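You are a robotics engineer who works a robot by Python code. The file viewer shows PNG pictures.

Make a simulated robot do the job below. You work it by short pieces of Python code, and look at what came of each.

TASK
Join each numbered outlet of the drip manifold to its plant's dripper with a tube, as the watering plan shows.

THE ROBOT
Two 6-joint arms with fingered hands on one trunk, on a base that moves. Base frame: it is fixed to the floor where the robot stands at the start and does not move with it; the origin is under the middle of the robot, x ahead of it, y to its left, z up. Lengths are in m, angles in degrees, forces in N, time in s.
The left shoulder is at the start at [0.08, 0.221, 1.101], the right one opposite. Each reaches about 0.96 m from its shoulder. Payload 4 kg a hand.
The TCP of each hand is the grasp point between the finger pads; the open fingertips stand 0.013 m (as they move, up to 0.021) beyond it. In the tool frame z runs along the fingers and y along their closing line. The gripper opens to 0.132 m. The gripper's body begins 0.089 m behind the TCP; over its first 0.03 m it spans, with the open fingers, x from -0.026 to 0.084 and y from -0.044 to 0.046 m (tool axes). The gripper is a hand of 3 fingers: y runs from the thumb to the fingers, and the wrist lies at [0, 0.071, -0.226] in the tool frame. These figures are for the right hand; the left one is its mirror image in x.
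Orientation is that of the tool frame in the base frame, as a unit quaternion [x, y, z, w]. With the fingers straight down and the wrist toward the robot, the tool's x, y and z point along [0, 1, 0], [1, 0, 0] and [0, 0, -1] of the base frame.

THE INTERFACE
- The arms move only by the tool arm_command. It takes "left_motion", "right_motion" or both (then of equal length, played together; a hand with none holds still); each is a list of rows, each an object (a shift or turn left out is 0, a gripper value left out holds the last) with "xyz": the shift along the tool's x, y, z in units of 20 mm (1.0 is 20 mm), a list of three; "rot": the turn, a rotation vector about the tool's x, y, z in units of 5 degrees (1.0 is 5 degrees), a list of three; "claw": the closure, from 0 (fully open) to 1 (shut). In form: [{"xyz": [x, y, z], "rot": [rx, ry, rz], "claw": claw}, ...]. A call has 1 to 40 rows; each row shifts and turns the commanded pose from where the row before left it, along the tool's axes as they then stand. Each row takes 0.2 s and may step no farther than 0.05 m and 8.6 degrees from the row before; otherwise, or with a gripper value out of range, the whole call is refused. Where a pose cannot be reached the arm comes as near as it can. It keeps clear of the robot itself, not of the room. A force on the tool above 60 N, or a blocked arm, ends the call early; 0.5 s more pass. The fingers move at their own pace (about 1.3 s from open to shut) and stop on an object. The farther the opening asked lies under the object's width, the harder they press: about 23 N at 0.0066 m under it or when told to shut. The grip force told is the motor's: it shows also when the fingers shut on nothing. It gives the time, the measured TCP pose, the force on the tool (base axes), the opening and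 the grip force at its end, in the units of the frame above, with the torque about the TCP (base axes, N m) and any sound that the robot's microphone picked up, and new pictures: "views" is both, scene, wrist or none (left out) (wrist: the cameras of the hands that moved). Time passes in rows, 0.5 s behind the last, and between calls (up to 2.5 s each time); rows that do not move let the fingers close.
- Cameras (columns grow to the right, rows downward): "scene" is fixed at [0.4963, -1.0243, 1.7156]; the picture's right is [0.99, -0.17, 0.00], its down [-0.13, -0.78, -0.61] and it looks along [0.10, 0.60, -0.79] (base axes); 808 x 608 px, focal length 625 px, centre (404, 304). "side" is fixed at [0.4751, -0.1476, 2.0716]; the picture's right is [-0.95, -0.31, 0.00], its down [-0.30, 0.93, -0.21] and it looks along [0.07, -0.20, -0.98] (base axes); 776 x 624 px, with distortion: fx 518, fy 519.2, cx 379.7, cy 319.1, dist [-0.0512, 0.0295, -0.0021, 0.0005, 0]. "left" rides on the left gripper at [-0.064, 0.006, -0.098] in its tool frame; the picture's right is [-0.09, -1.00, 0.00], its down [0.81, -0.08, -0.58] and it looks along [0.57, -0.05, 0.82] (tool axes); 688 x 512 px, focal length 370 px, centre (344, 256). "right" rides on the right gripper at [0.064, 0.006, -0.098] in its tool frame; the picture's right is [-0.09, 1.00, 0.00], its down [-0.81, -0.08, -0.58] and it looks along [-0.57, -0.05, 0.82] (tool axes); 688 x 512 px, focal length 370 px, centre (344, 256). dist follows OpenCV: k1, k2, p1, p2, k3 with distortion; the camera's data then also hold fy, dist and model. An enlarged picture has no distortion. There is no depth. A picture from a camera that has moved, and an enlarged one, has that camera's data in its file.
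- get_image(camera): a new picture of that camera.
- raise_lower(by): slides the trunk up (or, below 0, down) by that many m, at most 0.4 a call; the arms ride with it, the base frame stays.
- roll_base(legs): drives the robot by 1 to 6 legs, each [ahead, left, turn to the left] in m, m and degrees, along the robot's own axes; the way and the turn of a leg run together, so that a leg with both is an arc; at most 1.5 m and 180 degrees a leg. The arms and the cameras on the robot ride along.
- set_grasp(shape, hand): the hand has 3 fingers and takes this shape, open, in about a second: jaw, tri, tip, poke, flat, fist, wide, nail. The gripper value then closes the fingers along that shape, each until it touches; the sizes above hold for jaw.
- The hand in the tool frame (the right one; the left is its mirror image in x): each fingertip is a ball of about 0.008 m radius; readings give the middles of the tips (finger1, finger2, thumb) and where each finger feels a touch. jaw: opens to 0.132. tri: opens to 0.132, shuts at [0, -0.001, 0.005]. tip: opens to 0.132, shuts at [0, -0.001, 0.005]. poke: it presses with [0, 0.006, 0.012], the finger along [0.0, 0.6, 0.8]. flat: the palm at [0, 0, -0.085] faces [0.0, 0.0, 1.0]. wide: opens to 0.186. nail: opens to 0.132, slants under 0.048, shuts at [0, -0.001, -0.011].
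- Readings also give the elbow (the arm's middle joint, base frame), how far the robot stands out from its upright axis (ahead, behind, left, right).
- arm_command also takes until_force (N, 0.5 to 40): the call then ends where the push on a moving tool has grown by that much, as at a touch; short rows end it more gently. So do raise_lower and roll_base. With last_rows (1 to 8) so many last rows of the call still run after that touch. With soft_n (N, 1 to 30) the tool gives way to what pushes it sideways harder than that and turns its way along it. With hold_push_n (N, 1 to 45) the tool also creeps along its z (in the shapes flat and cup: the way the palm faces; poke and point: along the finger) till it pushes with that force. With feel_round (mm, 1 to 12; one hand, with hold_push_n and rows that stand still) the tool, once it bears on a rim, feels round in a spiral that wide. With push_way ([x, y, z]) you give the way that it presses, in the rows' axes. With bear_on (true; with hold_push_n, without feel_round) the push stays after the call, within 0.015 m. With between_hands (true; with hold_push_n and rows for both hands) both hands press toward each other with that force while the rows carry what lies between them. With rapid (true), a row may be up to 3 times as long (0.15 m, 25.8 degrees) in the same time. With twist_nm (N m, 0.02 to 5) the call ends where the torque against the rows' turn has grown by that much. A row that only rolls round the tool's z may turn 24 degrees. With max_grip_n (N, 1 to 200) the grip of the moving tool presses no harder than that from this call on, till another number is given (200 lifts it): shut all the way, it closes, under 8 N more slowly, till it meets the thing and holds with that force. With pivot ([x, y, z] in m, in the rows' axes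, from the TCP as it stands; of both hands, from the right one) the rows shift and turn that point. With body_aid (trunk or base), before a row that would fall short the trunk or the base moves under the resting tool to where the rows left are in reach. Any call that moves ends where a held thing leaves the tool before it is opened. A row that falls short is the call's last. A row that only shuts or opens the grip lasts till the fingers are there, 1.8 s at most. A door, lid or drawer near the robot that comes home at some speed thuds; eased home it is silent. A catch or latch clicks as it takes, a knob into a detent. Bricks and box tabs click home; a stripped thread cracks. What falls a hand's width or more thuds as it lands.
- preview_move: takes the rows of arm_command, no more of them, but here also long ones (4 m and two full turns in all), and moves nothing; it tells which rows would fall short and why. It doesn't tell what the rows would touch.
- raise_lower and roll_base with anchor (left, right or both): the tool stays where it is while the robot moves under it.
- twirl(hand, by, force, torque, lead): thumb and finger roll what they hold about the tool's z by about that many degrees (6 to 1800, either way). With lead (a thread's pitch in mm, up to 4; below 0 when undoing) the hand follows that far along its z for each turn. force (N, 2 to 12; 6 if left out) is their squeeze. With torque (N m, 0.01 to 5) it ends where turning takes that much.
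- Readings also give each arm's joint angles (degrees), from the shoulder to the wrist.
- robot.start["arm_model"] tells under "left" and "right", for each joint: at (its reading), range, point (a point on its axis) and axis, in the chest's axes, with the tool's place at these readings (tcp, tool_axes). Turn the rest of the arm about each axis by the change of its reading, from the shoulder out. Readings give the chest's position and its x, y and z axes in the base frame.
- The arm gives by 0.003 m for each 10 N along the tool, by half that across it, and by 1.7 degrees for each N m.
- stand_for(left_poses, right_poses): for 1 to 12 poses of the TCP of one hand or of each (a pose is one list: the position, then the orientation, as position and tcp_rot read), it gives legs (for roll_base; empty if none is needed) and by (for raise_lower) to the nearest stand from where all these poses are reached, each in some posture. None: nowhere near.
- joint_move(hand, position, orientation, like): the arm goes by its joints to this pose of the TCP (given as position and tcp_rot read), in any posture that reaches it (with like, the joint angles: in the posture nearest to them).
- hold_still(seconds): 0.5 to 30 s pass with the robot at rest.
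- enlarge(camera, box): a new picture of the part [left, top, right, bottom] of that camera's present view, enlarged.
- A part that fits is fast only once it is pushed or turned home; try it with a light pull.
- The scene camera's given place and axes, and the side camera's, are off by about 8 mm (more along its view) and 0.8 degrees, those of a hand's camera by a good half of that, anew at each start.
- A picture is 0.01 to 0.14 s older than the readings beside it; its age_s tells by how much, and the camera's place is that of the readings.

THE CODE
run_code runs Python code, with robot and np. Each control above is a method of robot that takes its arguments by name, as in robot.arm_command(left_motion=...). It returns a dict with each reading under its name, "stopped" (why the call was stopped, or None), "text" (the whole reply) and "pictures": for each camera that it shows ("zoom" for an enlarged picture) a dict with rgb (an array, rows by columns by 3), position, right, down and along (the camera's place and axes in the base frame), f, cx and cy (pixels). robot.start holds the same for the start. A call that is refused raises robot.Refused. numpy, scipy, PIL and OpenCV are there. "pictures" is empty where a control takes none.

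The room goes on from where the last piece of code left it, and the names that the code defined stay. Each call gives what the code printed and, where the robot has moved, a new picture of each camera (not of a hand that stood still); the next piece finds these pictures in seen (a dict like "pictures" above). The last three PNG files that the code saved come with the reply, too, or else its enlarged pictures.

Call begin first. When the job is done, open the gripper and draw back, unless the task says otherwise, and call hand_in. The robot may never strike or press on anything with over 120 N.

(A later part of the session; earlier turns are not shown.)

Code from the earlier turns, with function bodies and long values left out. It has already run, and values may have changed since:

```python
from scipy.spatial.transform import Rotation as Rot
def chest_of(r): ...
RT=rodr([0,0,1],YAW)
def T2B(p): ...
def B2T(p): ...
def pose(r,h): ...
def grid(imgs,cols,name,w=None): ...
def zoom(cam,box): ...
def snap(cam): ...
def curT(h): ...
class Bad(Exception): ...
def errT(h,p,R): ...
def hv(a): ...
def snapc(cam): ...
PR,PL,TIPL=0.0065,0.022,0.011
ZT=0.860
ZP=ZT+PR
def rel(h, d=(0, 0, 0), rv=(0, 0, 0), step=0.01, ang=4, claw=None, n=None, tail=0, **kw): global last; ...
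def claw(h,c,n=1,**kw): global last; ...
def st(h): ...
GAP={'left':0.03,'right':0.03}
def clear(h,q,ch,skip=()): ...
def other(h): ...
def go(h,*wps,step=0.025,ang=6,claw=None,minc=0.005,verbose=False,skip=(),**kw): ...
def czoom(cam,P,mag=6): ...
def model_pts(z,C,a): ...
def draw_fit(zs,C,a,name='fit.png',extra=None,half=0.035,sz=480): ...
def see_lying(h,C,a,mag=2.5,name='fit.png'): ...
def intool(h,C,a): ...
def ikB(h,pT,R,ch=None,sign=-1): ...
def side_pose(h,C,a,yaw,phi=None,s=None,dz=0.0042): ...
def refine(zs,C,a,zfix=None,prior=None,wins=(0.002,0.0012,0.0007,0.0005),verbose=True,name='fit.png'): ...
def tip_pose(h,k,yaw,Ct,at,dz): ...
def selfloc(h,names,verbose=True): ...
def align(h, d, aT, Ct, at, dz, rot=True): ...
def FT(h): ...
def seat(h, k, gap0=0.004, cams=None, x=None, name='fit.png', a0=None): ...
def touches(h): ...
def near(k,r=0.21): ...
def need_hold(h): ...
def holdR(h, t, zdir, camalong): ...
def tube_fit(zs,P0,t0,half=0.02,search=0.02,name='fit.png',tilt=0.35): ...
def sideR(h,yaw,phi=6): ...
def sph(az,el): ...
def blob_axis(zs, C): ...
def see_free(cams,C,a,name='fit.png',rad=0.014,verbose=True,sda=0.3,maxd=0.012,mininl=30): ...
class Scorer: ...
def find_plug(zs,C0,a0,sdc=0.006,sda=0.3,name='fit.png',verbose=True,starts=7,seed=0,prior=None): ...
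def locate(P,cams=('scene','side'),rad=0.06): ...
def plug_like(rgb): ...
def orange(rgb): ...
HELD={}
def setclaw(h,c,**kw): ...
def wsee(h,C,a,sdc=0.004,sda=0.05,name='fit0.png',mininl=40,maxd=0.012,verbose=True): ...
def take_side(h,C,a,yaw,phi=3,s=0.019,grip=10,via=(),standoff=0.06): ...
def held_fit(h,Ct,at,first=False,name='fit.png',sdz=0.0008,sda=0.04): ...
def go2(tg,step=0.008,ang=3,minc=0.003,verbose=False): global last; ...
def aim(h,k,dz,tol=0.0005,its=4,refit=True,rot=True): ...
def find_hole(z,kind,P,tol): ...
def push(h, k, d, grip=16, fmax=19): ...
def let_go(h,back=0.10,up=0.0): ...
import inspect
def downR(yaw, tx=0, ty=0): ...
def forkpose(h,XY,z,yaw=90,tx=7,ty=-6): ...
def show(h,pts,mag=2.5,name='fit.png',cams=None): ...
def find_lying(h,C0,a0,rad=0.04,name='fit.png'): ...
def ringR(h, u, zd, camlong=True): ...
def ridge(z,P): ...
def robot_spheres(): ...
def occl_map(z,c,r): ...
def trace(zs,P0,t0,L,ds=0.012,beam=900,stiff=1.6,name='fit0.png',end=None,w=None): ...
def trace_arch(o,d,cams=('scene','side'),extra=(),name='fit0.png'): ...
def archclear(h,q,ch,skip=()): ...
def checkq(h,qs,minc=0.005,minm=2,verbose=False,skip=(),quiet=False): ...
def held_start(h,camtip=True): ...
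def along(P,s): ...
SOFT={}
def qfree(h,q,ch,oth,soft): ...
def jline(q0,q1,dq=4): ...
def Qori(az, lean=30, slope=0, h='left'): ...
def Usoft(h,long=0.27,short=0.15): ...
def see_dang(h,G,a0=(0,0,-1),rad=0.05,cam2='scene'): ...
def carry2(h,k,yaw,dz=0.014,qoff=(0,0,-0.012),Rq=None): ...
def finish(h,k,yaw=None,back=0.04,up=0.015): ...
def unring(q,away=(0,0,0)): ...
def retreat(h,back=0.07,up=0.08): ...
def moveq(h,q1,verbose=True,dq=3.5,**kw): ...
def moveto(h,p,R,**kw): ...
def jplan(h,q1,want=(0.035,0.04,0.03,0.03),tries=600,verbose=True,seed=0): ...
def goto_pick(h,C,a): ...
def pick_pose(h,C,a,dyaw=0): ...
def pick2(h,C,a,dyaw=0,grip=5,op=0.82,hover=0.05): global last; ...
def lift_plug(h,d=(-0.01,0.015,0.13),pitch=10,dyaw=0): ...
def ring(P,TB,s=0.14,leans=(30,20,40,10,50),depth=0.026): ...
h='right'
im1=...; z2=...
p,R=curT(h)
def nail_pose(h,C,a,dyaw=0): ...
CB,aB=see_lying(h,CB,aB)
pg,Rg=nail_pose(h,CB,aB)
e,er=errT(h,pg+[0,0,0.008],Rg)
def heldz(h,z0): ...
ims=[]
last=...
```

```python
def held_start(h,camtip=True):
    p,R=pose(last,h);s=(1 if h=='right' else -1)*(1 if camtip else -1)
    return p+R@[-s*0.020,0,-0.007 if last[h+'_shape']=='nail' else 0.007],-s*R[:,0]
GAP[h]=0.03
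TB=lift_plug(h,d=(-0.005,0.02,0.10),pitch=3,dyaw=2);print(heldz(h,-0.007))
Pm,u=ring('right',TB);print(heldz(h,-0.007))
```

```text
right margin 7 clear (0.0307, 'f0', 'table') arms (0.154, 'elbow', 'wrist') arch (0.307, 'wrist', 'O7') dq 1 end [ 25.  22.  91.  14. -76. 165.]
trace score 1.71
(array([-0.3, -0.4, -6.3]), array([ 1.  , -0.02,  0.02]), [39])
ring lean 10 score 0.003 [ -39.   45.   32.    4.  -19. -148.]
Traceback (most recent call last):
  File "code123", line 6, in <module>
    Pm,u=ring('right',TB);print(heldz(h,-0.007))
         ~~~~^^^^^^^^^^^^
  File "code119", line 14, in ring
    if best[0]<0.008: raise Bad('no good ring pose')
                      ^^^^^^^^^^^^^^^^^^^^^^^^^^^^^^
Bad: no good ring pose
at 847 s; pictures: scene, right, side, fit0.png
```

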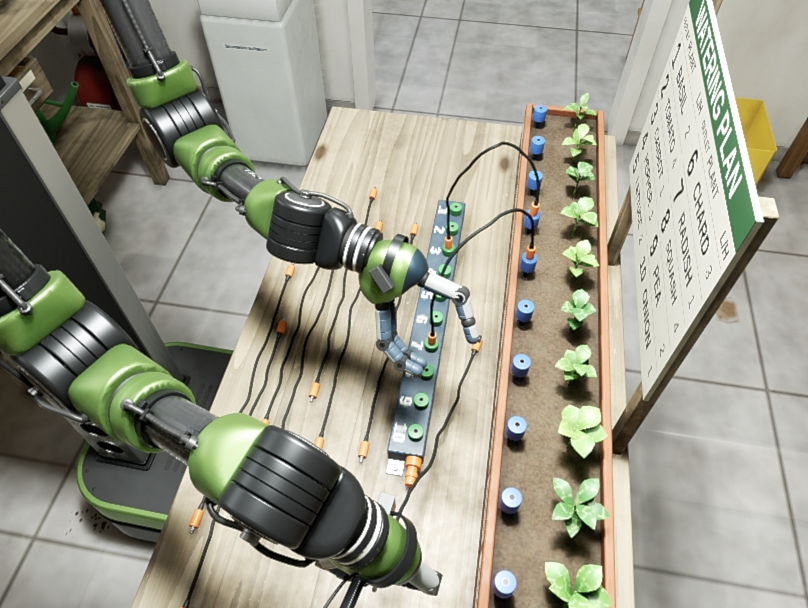

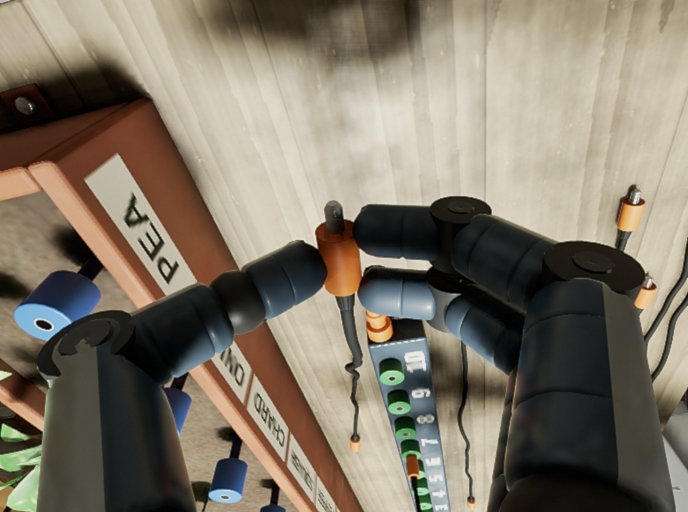

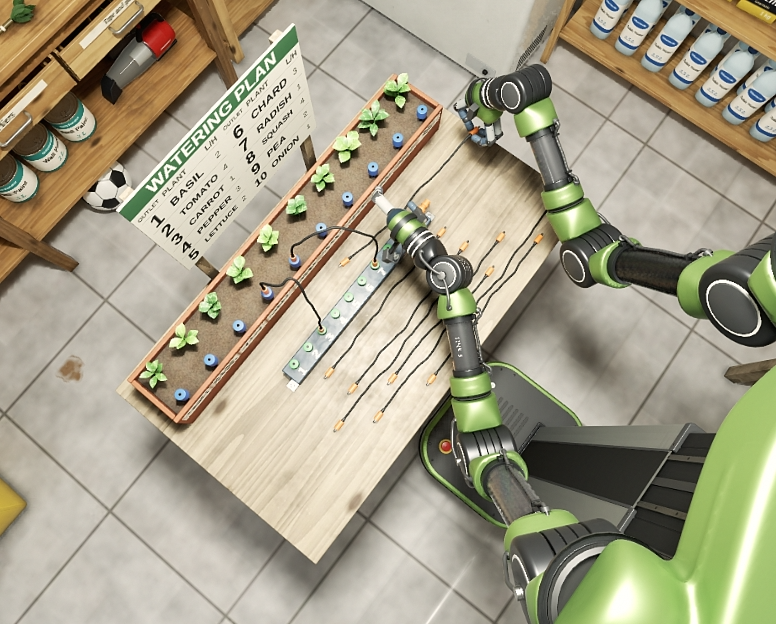

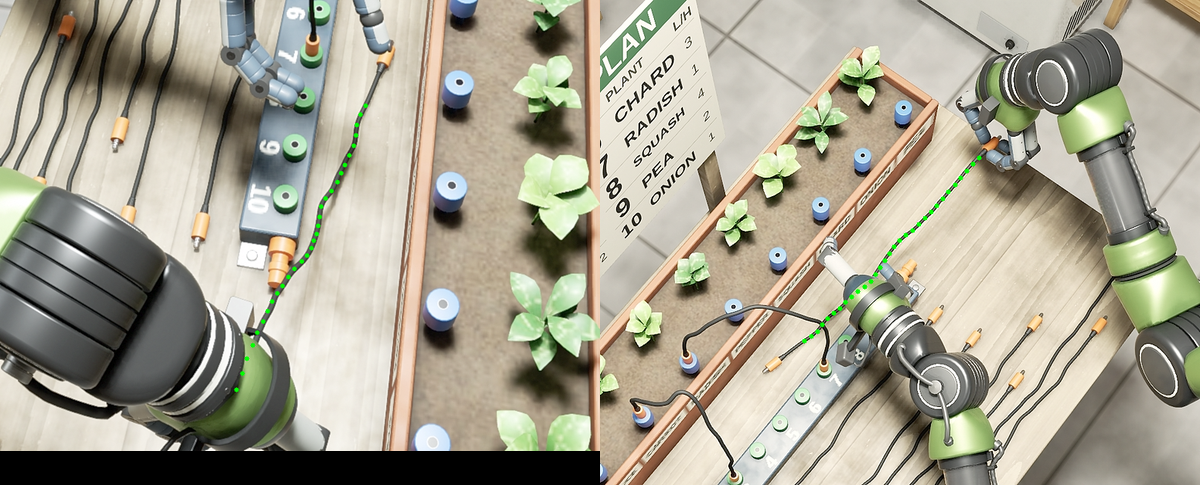

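```python
TB=lift_plug(h,d=(-0.004,0.008,0.032),pitch=4,dyaw=2);print(heldz(h,-0.007),along(TB,0.135))
Pm,u=ring('right',TB,s=0.135,depth=0.024);print(heldz(h,-0.007))
```

```text
right margin 7 clear (0.0765, 't1', 'rim') arms (0.154, 'elbow', 'wrist') arch (0.323, 'f0', 'O7') dq 1 end [ 25.  24.  95.  18. -82. 165.]
trace score 1.69
(array([-0.4, -0.5, -6. ]), array([ 1.  , -0.03,  0.03]), [38]) (array([ 0.0077, -0.2975,  0.9697]), array([ 0.2844,  0.7045, -0.6502]))
ring lean 40 score 0.025 [ -45.   30.   50. -108.  -23.  -33.]
left vias 0 rows 6 end [-44.  12.  85. -64. -23. -81.] [[0.01, -0.18, 1.04], [0.01, -0.2, 1.04], [-0.0, -0.21, 1.03], [-0.01, -0.22, 1.03], [-0.02, -0.23, 1.02], [-0.03, -0.24, 1.02], [-0.03, -0.24, 1.02]]
trace score 2.49
ring point [ 0.007 -0.301  0.965] moved [-0.001 -0.003 -0.005]
left margin 46 clear (0.0258, 'f1', 'inlet') arms (0.11, 'f0', 'f0') arch (0.057, 'cam', 'O7') dq 6 end [ -46.   30.   48. -111.  -24.  -30.]
gap 0.0002 None
(array([ 1.6,  0.3, -7.3]), array([ 0.99, -0.14, -0.01]), [26])
at 857 s; pictures: scene, right, left, side, fit0.png
```

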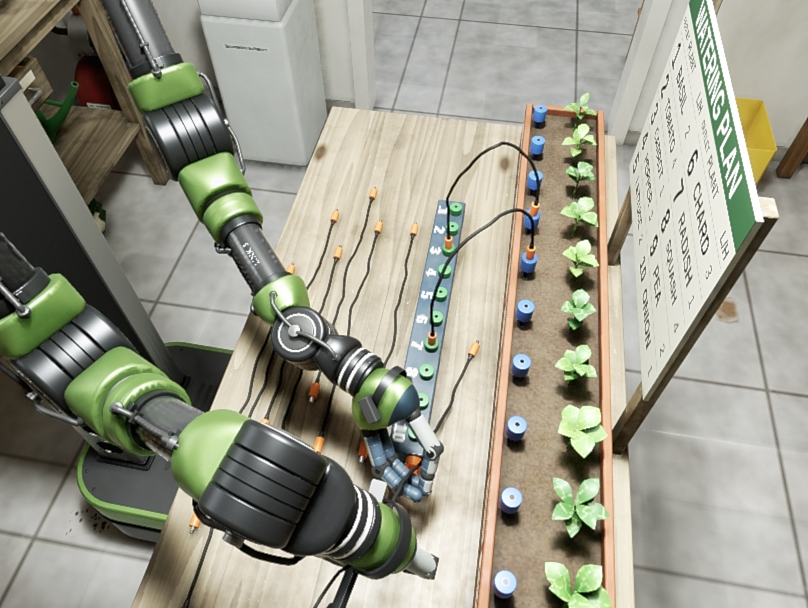

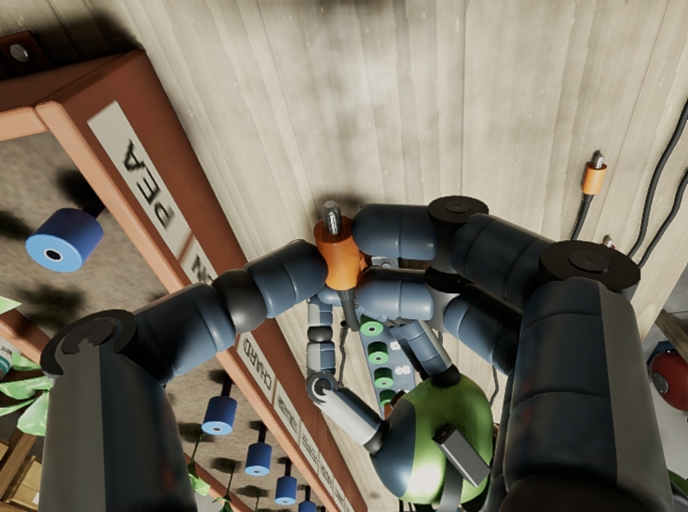

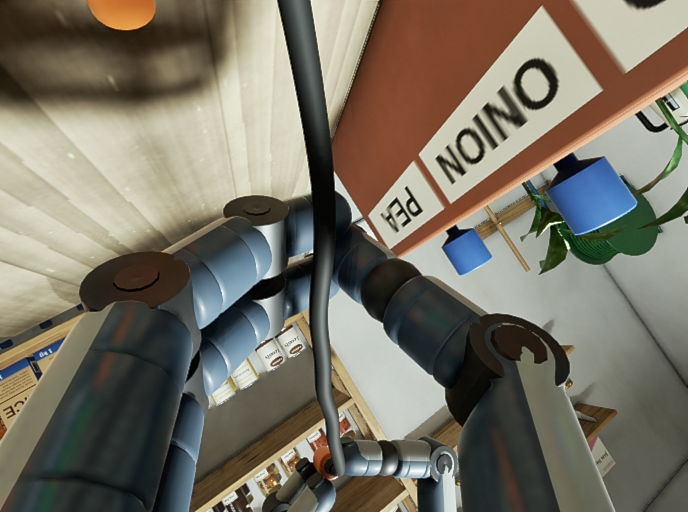

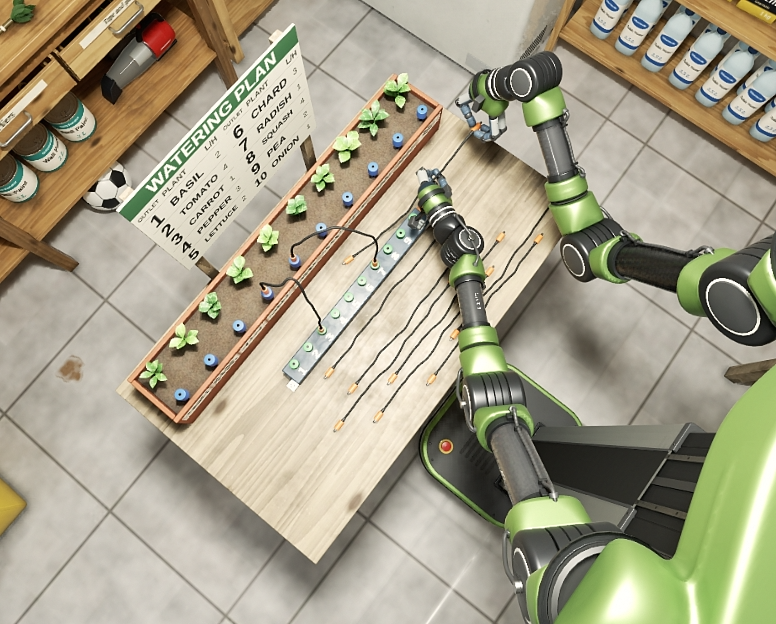

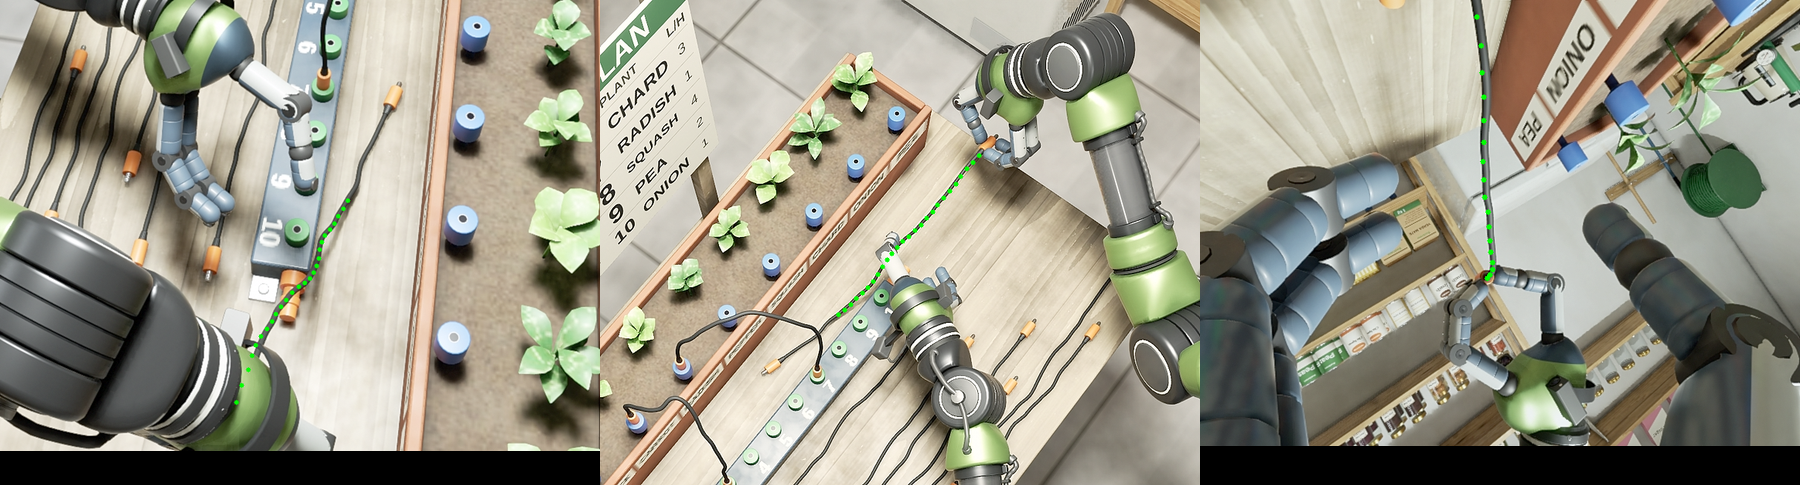

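```python
def handover(P,Pm,u,rise=0.075,lean=25):
    global last
    Q=other(P);pp,RP_=curT(P);az=np.degrees(np.arctan2(u[1],u[0]))
    tgt=Pm+[0,0,rise-0.008]
    try: go(Q,(tgt,Qori(az,lean,15,Q)),step=0.01,ang=2.5,verbose=True)
    except Bad as e:
        print('keep turn',e);go(Q,(tgt,curT(Q)[1]),step=0.01,verbose=True)
    setclaw(P,0.6,n=3,max_grip_n=200);uh=u*[1,1,0];uh/=np.linalg.norm(uh)
    p,R=curT(P);go(P,(p-0.04*uh+[0,0,0.03],R),(p-0.07*uh+[-0.01,0,0.04],R),step=0.015,minm=0) if False else rel(P,-0.06*uh+[0,0,0.04],step=0.015)
    print('heard',last.get('heard'))
    if last[P+'_shape']!='jaw': last=robot.set_grasp(shape='jaw',hand=P)
    setclaw(P,0.78,max_grip_n=200)
    return az
az=handover('right',Pm,u);print(az)
```

```text
left margin 35 clear (0.0468, 'f0', 'inlet') arms (0.088, 'wrist', 'fore1') arch (0.09, 'cam', 'O7') dq 13 end [ -45.   33.   70.  -25.  -40. -137.]
heard None
68.0169884383003
at 866 s; pictures: scene, right, left, side
```

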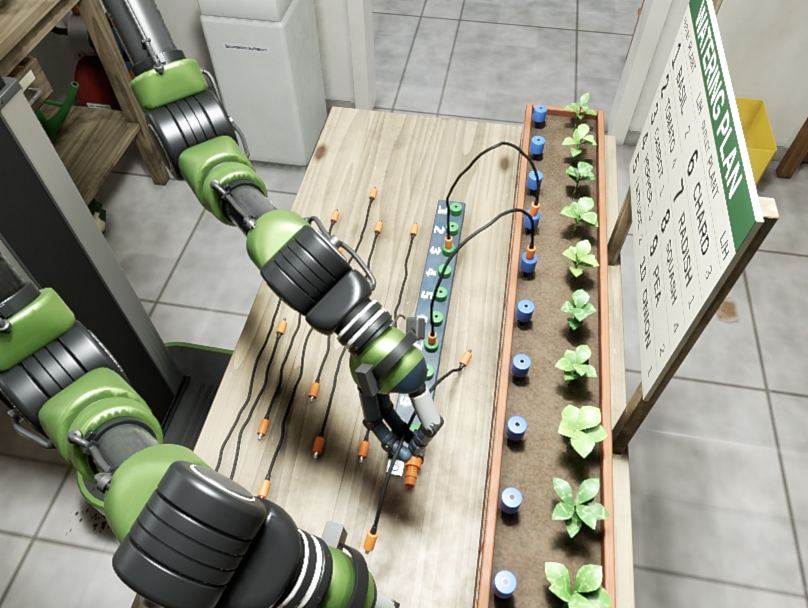

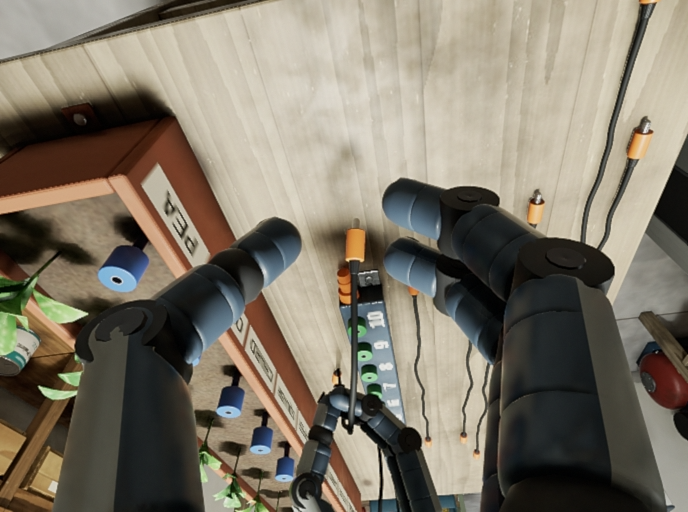

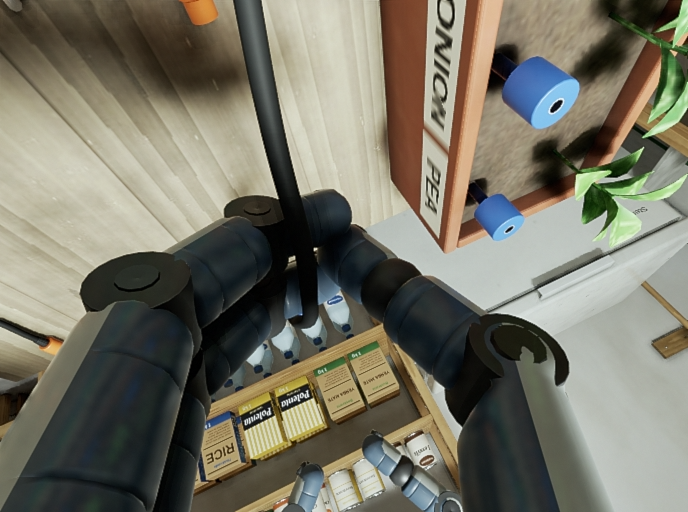

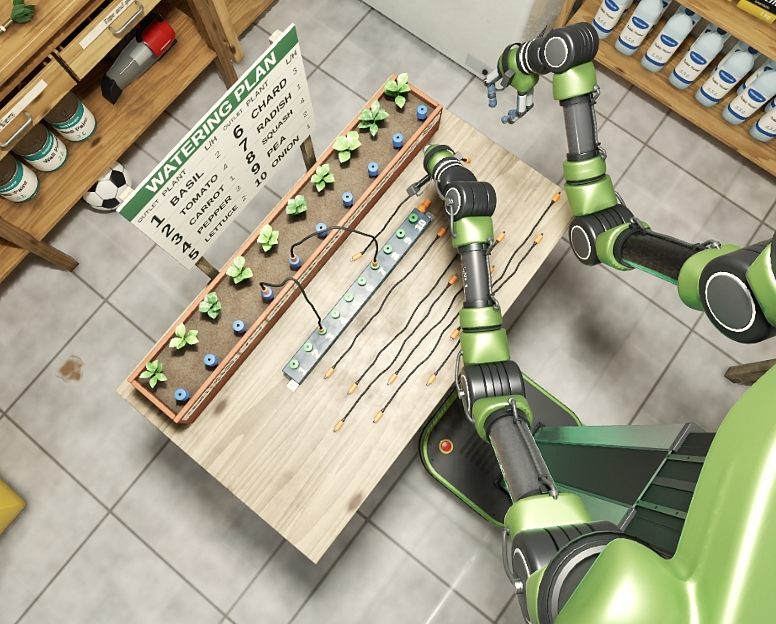

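```python
def present(P,pq,yaw,az=95,lean=40):
    Q=other(P);p,R=curT(Q);pq=np.array(pq,float);Rq=Qori(az,lean,0,Q);sg=1 if Q=='left' else -1
    Rm=(Rot.from_matrix(R)*Rot.from_rotvec(0.5*Rot.from_matrix(R.T@Rq).as_rotvec())).as_matrix()
    go(Q,(np.r_[p[:2]*0.75+pq[:2]*0.25,1.2],Rm),(pq,Rq),step=0.009,ang=2,verbose=True)
    if last.get('heard'): raise Bad(last['heard'])
    Lg,Sh=Usoft(Q);Sh=Sh+np.linspace(0,1,14)[:,None]*[-0.01,-0.03*sg,0.04];SOFT['tube']=np.vstack([Lg,Sh])
    setclaw(P,0.78,max_grip_n=200);moveto(P,Lg[-1]-0.12*hv(yaw)+[0,0,0.005],sideR(P,yaw,3));SOFT.clear()
    return Lg[-1]
ch=chest_of(last);GAP['right']=0.021
for yaw in (25,30,35,40,45,50):
    pt,Rt=tip_pose('right','D6',yaw,np.array([-0.008,0.001,0.0047]),np.array([-0.998,0,0.05]),-0.009);q=ikB('right',pt,Rt)
    print(yaw,np.round(q),clear('right',q,ch,skip=('f0','t0')),archclear('right',q,ch))
G=present('right',[0.02,-0.26,1.33],35)
C,a=see_dang('right',G)
```

```text
25 [ -3.  18.  65.  91. -63.  -6.] (0.0167, 'f1', 'D6') (-0.026, 'ring', 'O7')
30 [ -1.  20.  61.  91. -69.  -7.] (0.0137, 'f2', 'D7') (-0.014, 'ring', 'O7')
35 [  0.  24.  56.  90. -76.  -9.] (0.0106, 'f2', 'D7') (-0.004, 'palm', 'O7')
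40 [  1.  28.  50.  89. -82. -11.] (0.009, 'f2', 'D7') (0.006, 'palm', 'O7')
45 [  2.  32.  42.  88. -88. -14.] (0.0072, 'f2', 'D7') (0.017, 'palm', 'O7')
50 [  3.  39.  30.  86. -93. -20.] (0.0021, 'f2', 'D7') (0.027, 'palm', 'O7')
left margin 34 clear (0.1012, 't0', 'rim') arms (0.11, 'fore1', 'upper') arch (0.11, 'cam', 'O7') dq 1 end [ -54.   54.   78.  -62.  -75. -138.]
right vias 0 rows 44 end [  33.   -2.  101.   91. -109.   11.] [[-0.04, -0.48, 1.06], [-0.05, -0.44, 1.01], [-0.05, -0.38, 0.99], [-0.05, -0.3, 1.01], [-0.09, -0.24, 1.08]]
located [-0.0026 -0.1645  1.0661] err 0.0021
plug C [-0.0044 -0.164   1.0682] a [-0.053 -0.033 -0.998] inl [52, 7] [0.91, -0.18]
at 886 s; pictures: scene, right, left, side, fit0.png
```

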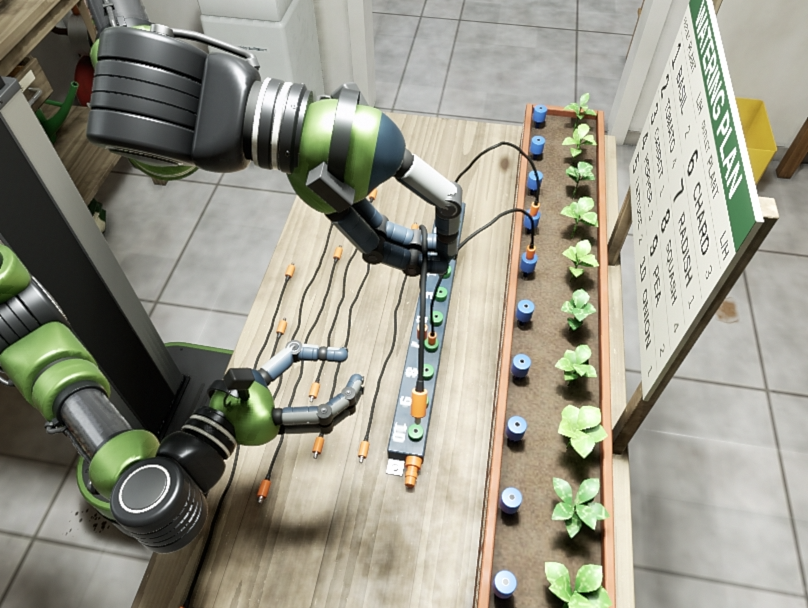

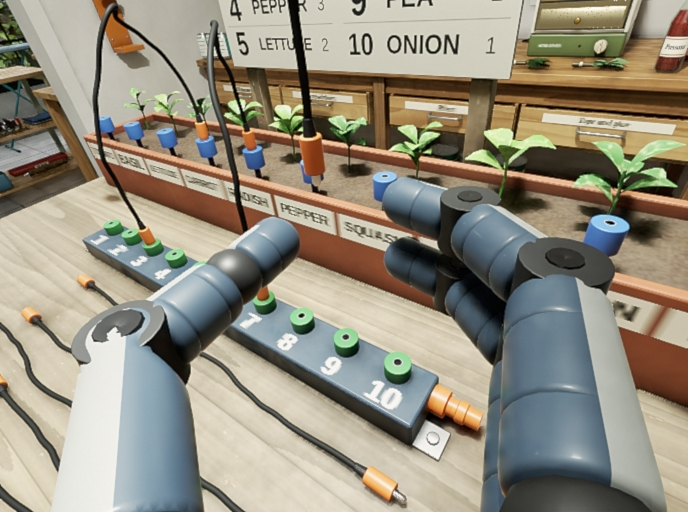

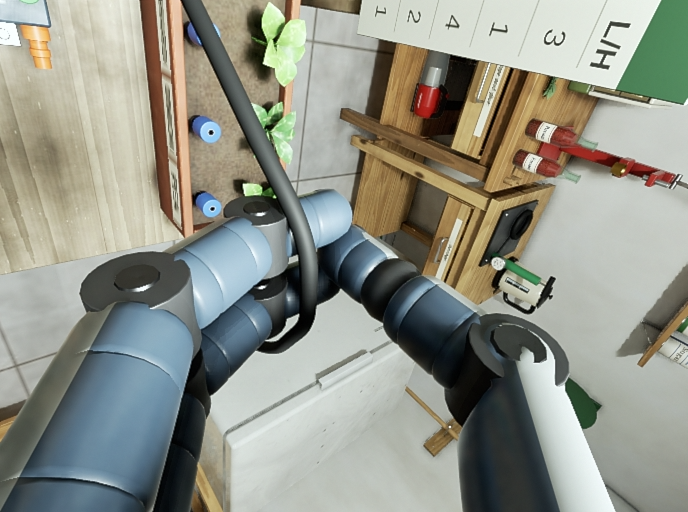

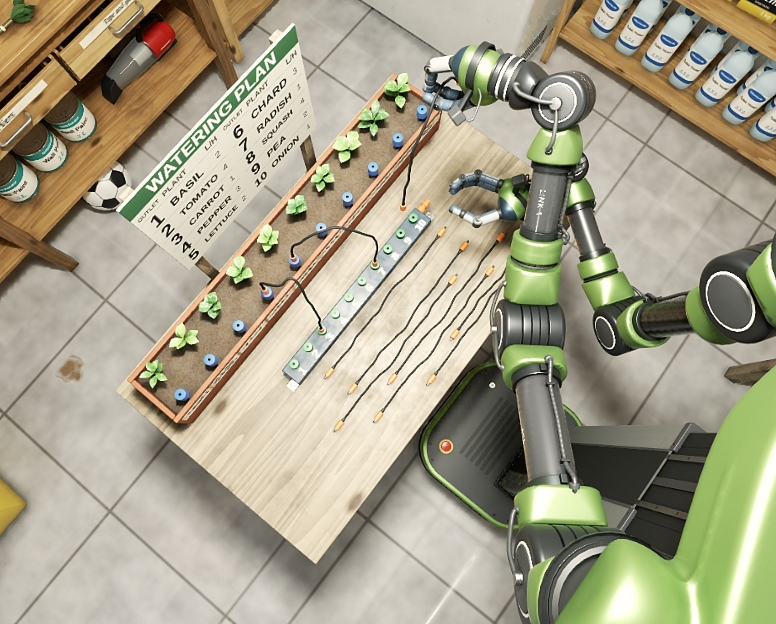

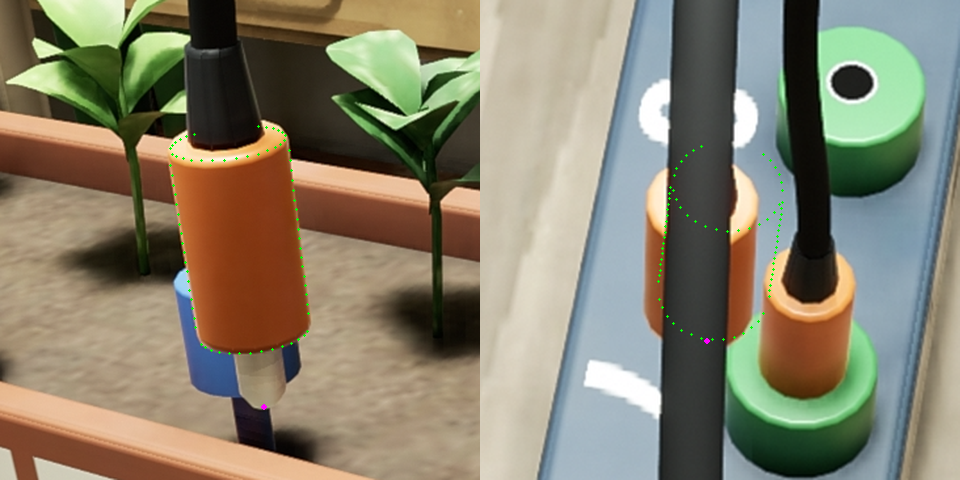

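```python
h='right'
def see_dang(h,G,a0=(0,0,-1),rad=0.05):
    best=None;zh=None
    for c2 in ('scene','side'):
        try: C,e,_=locate(T2B(G),cams=(h,c2),rad=rad)
        except Bad: continue
        if e>0.004: continue
        zs=[czoom(h,C,min(5,max(2.5,np.linalg.norm(C-snapc(h)['position'])/0.055))),czoom(c2,C,6)]
        C,a=find_plug(zs,C,RT@np.array(a0,float),sdc=0.003,sda=0.25,name=None,verbose=False);s=min(refine.inl)+0.3*max(refine.inl)
        if best is None or s>best[0]: best=(s,C,a,zs,refine.inl,c2)
        if min(refine.inl)>35: break
    if best is None: raise Bad('dangling plug not found')
    _,C,a,zs,inl,c2=best;draw_fit(zs,C,a,'fit0.png',half=0.028);print('dangling',np.round(B2T(C),4),np.round(RT.T@a,3),inl,c2)
    if min(inl)<15: raise Bad('poor fit')
    return C,a
C,a=see_dang(h,G)
take_side(h,C,a,35)
carry2(h,'D6',42)
d=aim(h,'D6',0.008)
```

```text
dangling [-0.0065 -0.166   1.0698] [-0.009  0.004 -1.   ] [49, 54] side
right margin 8 clear (0.1558, 'wrist', 'table') arms (0.122, 'upper', 'elbow') arch (0.118, 't0', 'O7') dq 3 end [  26.   -1.  100.   90. -102.   11.]
plug C [-0.0053 -0.1659  1.0678] a [ 0.012  0.008 -1.   ] inl [52] [0.65]
offset in tool axes [ 2.1  0.5 -2.1]
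offset in tool axes [-0.5 -0.6 -0.1]
right p [-0.0072 -0.1664  1.075 ] F [0.2 0.2 1.2] gap 0.0033 grip 9.1 tips [[11.9, 8.5, 5.2], [-12.2, 9.7, 5.7], [-0.9, -13.6, 4.6]] {'right_touch': [[0.0107, 0.0045, 0.0028], [-0.0106, 0.0048, 0.0038], [-0.0004, -0.0063, 0.0028]]}
held C [-7.6 -1.   4.3] a [-0.994 -0.096  0.049] tip [-27.5  -2.9   5.3] [49] [0.56]
right 21 (0.0219, 'f0', 'plants') [  2.  27.  60.  85. -85.  -6.]
left 30 (0.0682, 't0', 'board') [ -37.   52.   76.  -49.  -62. -142.]
arms 0.118
right 31 (0.0217, 'f0', 'plants') [  2.  27.  55.  85. -84. -10.]
left 30 (0.0681, 't0', 'board') [ -37.   50.   76.  -50.  -60. -140.]
arms 0.135
held C [-7.9 -0.6  4. ] a [-0.992 -0.12   0.044] tip [-27.7  -3.    4.8] [52] [0.62]
selfloc [] [0. 0. 0.] [0. 0. 0.]
tip-hole [-1.7  0.1 15.4] tilt [-1.5  0.7]
selfloc [] [0. 0. 0.] [0. 0. 0.]
tip-hole [ 1.3 -0.7  6. ] tilt [-0.1  0.2]
held C [-7.7 -0.6  3.7] a [-0.992 -0.12   0.045] tip [-27.5  -3.    4.6] [51] [0.62]
selfloc [] [0. 0. 0.] [0. 0. 0.]
tip-hole [0.1 0.5 7.8] tilt [ 0.5 -0.4]
at 913 s; pictures: scene, right, left, side, fit0.png, fit.png
```

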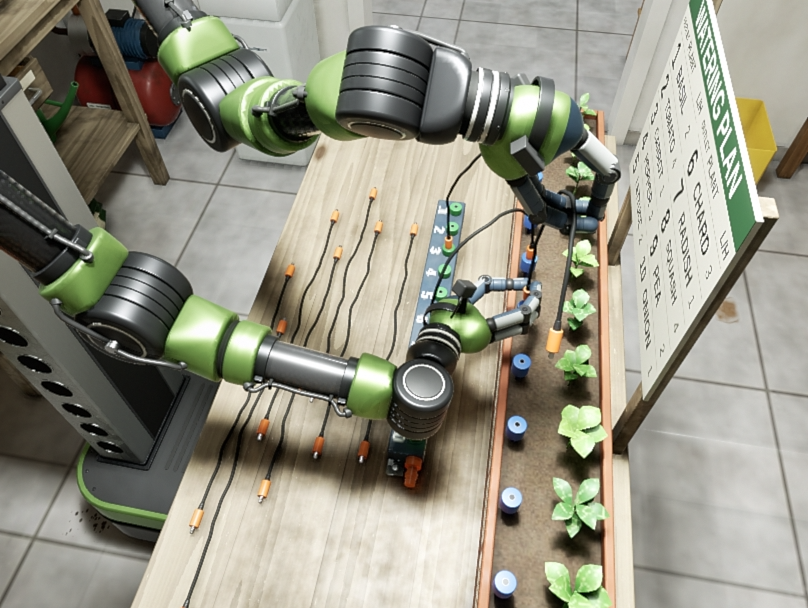

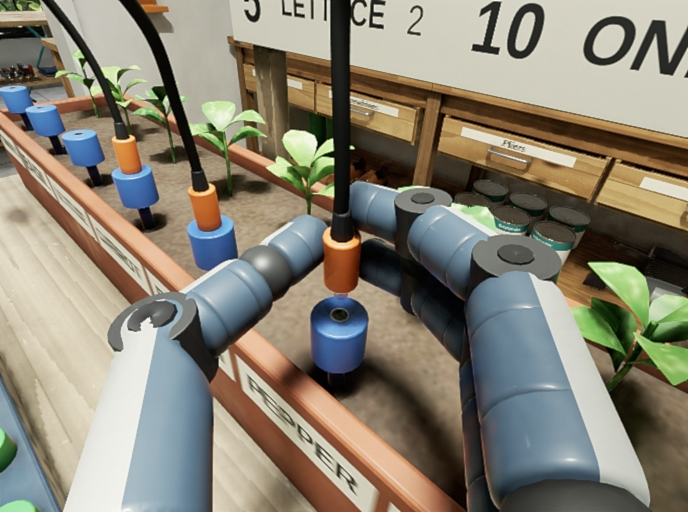

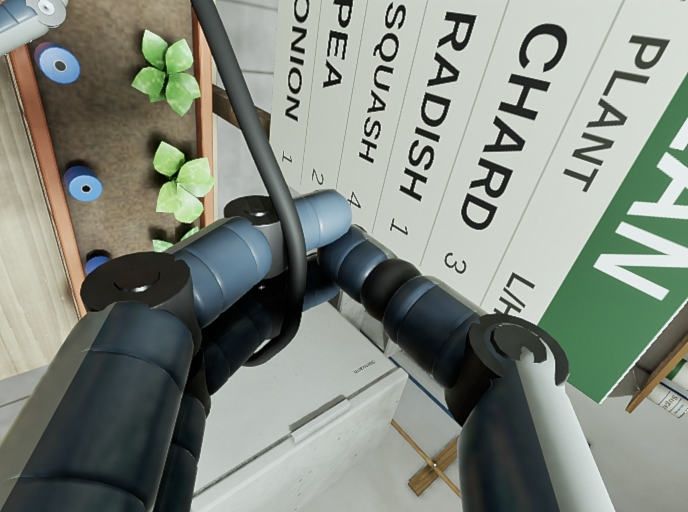

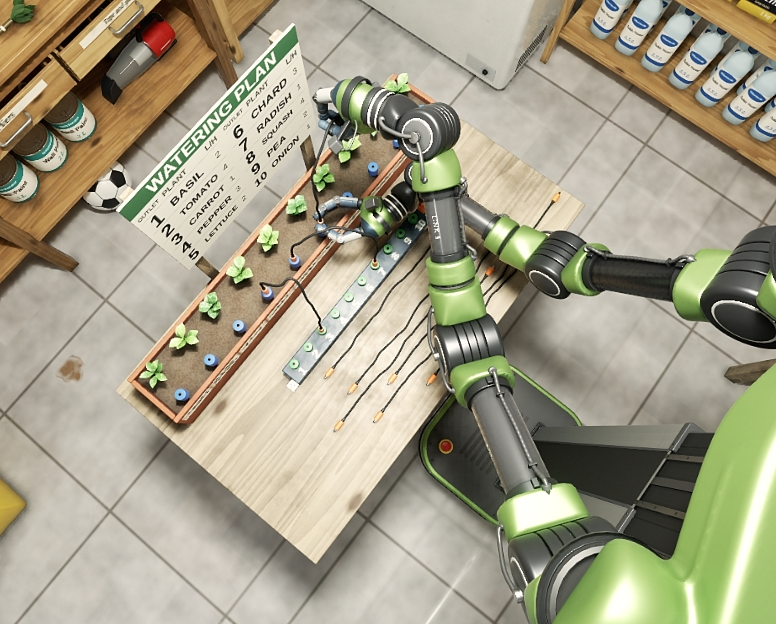

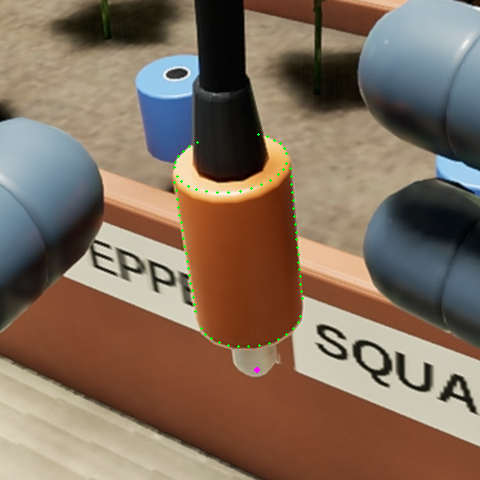

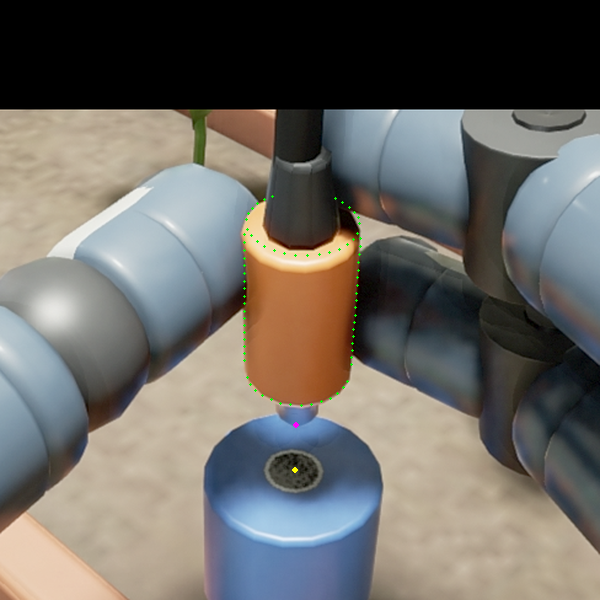

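```python
_mp0=model_pts
def model_pts(z,C,a):
    P,Tn,kind=_mp0(z,C,a);v=z['position']-C;w=v-a*(v@a);w/=np.linalg.norm(w);u=np.cross(a,w);E=C-a*PL/2
    if (z['position']-E)@(-a)>0.25*np.linalg.norm(v):
        t=np.linspace(-1.0,1.0,14)[:,None]
        P=np.vstack([P,E+0.00405*(np.cos(t)*w+np.sin(t)*u)]);Tn=np.vstack([Tn,-np.sin(t)*w+np.cos(t)*u]);kind=np.r_[kind,[3]*14]
    return P,Tn,kind
src=inspect.getsource(refine)
src=src.replace("if k!=2 else","if k<2 else").replace("n*=np.sign(((uv-cen)*n).sum(1))[:,None]","n*=(np.sign(((uv-cen)*n).sum(1))*np.where(kind==3,-1,1))[:,None]")
src=src.replace("w=np.where(ok,np.clip(g0/8,0,1),0)*np.where(kind==0,1,np.where(kind==1,0.0,0.7))","dark&=kind!=3;w=np.where(ok,np.clip(g0/8,0,1),0)*np.array([1,0,0.7,1.2])[kind]")
exec(src)
def held_fit(h,Ct,at,first=False,name='fit.png',sdz=0.002,sda=0.06):
    p,R=pose(last,h);at=at.copy();Ct=Ct.copy()
    if first: at[1]-=0.08;at/=np.linalg.norm(at)
    def prior(Cc,aa):
        c,b=R.T@(Cc-p),R.T@aa;return np.array([(c[2]-Ct[2])/sdz,(b[2]-at[2])/sda])
    z=czoom(h,p+R@Ct,2.5)
    C,a=find_plug([z],p+R@Ct,R@at,sdc=0.002,sda=0.12,prior=prior,name=None,verbose=False,starts=4);best=None
    for dz in (0,-0.002,0.002):
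        ry=(C-z['position'])/np.linalg.norm(C-z['position'])
        C1,a1=refine([z],C+ry*dz,a,prior=prior,name=None,verbose=False,wins=(0.0016,0.0012,0.0008,0.0005,0.0005))
        if best is None or refine.inl[0]>best[0]: best=(refine.inl[0],C1,a1)
    n,C,a=best
    if name: draw_fit([z],C,a,name,half=0.028)
    c,b=intool(h,C,a);print('held C',np.round(c*1000,1),'a',np.round(b,3),'tip',np.round((c+b*0.02)*1000,1),n)
    return c,b
for i in range(2): H2=held_fit(h,*HELD[h])
H3=held_fit(h,*H2);st(h)
zs=[czoom(c,pose(last,h)[0],6) for c in ('scene','side')];p,R=pose(last,h);draw_fit(zs,p+R@H3[0],R@H3[1],'fit0.png',half=0.028)
```

```text
held C [-7.3 -0.6  3. ] a [-0.99  -0.112  0.085] tip [-27.1  -2.8   4.7] 61
held C [-7.4 -0.6  3. ] a [-0.99  -0.112  0.083] tip [-27.2  -2.8   4.7] 64
held C [-7.1 -0.5  2.7] a [-0.99  -0.112  0.091] tip [-26.9  -2.8   4.5] 62
right p [ 0.1233 -0.0442  1.0263] F [ 0.2 -0.7 -0.1] gap 0.004 grip 9.8 tips [[11.8, 7.6, 5.1], [-12.2, 9.7, 5.7], [-0.4, -11.5, 4.1]] {'right_touch': [[0.0104, 0.0034, 0.001], [-0.0108, 0.0052, 0.0039], [-0.0013, -0.0056, 0.0029]]}
at 920 s; pictures: fit.png, fit0.png
```

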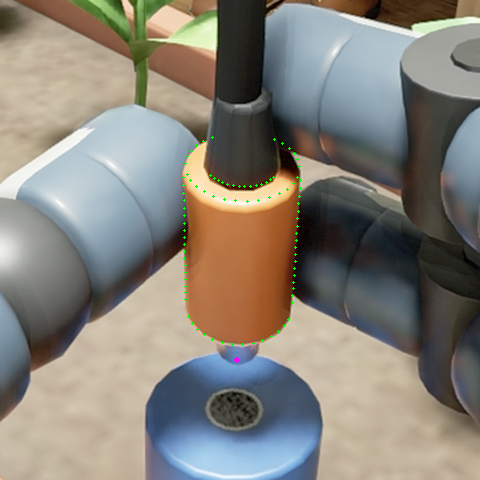

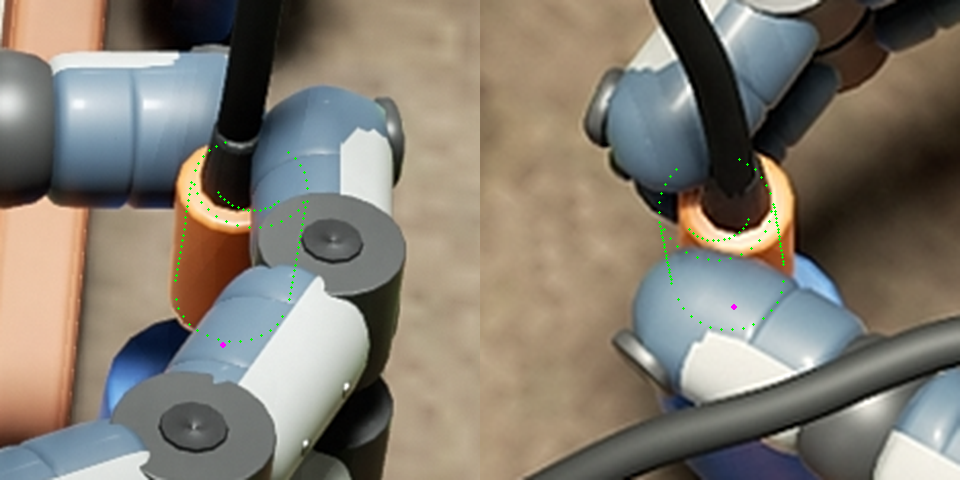

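```python
def touchoff(h,n=3):
    global last
    T=[];S=[]
    for i in range(n):
        if i: last=robot.arm_command(**{h+'_motion':[{}]})
        need_hold(h);T.append(np.array(last[h+'_touch']))
    o=(np.mean(T,0)[:,2]-[0.0054,0.0054,0.0042])*1000
    if h=='left': o=o[[1,0,2]] if np.mean(T,0)[1,0]<0 else o
    print('touch depth mm (upper,lower,thumb)',np.round(o,1));return o
def take_side(h,C,a,yaw,phi=2,s=0.019,grip=10,via=(),standoff=0.06,dz=0.0046):
    if abs(last[h+'_finger_gap']-0.029)>0.004: setclaw(h,0.78,max_grip_n=200)
    GAP[h]=0.029;sp=lambda C:side_pose(h,C,a,yaw,phi,s,dz)
    pg,Rg,v=sp(C)
    go(h,*[(np.array(p),Rg) for p in via],(pg-standoff*v,Rg),step=0.02,minc=0.008,verbose=True)
    go(h,(pg-0.03*v,Rg),step=0.012)
    C,a1=wsee(h,C,a);pg,Rg,v=sp(C)
    go(h,(pg,Rg),step=0.008,ang=3,minc=0.002)
    for tr in range(3):
        for it in range(4):
            C,a1=wsee(h,C,a,sdc=0.002,maxd=0.007,verbose=False);pg,Rg,v=sp(C);e,er=errT(h,pg,Rg);et=Rg.T@e
            print('offset in tool axes',np.round(et,1),refine.inl)
            if abs(et[0])<0.7 and abs(et[1])<1.2 and abs(et[2])<0.6 or it==3: break
            rel(h,-e/1000,step=0.003)
        Ct,at=intool(h,C,a)
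        claw(h,1.0,n=3,max_grip_n=grip);GAP[h]=0.008;o=touchoff(h)
        m=o.mean()
        if -1.2<m<1.3 and o[0]>-2.2: break
        if tr==2: raise Bad('poor grasp depth')
        print('regrasp');dz-=np.clip(m*0.0015,-0.002,0.002);setclaw(h,0.78,n=10,max_grip_n=200)
    HELD[h]=held_fit(h,Ct,at,first=True)
p,R=curT(h);pq,Rq=curT('left');dd=-0.05*hv(42)+[0,0,0.05]
go2({h:(p+dd,R),'left':(pq+dd+[0,0,0.012],Rq)},step=0.008,verbose=True)
p,R=pose(last,h);C=p+R@H3[0]
setclaw(h,0.74,n=3,max_grip_n=200);rel(h,-0.05*hv(42),step=0.01);last=robot.hold_still(seconds=3)
C,a=see_dang(h,B2T(C),rad=0.03)
take_side(h,C,a,42,standoff=0.045)
```

```text
right 26 (0.0225, 'f0', 'D6') [  6.  20.  75.  83. -89.  -0.]
left 28 (0.0713, 't0', 'board') [ -41.   54.   78.  -51.  -68. -144.]
arms 0.135
dangling [ 0.0828 -0.0787  1.0764] [-0.022  0.076 -0.997] [35, 40] scene
right margin 21 clear (0.0844, 'f0', 'D7') arms (0.16, 'upper', 'elbow') arch (0.017, 't1', 'O7') dq 5 end [ 11.  14.  80.  93. -93.   7.]
plug C [ 0.0853 -0.0778  1.0741] a [-0.072  0.01  -0.997] inl [66] [0.72]
Traceback (most recent call last):
  File "code129", line 17, in take_side
    go(h,(pg,Rg),step=0.008,ang=3,minc=0.002)
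    ~~^^^^^^^^^^^^^^^^^^^^^^^^^^^^^^^^^^^^^^^
  File "code26", line 3, in go
    poses=plan(h,wps,step,ang);check(h,poses,minc,verbose=verbose,skip=skip)
                               ~~~~~^^^^^^^^^^^^^^^^^^^^^^^^^^^^^^^^^^^^^^^^
  File "code25", line 17, in check
    checkq(h,qs,minc,minm,verbose,skip);return qs
    ~~~~~~^^^^^^^^^^^^^^^^^^^^^^^^^^^^^
  File "code93", line 67, in checkq
    if bad: raise Bad(msg)
            ^^^^^^^^^^^^^^
Bad: right margin 24 clear (0.0598, 'f0', 'plants') arms (0.142, 'upper', 'elbow') arch (-0.005, 't2', 'O7') dq 2 end [  6.  19.  72.  93. -89.   4.]
at 938 s; pictures: scene, right, left, side, fit0.png
```

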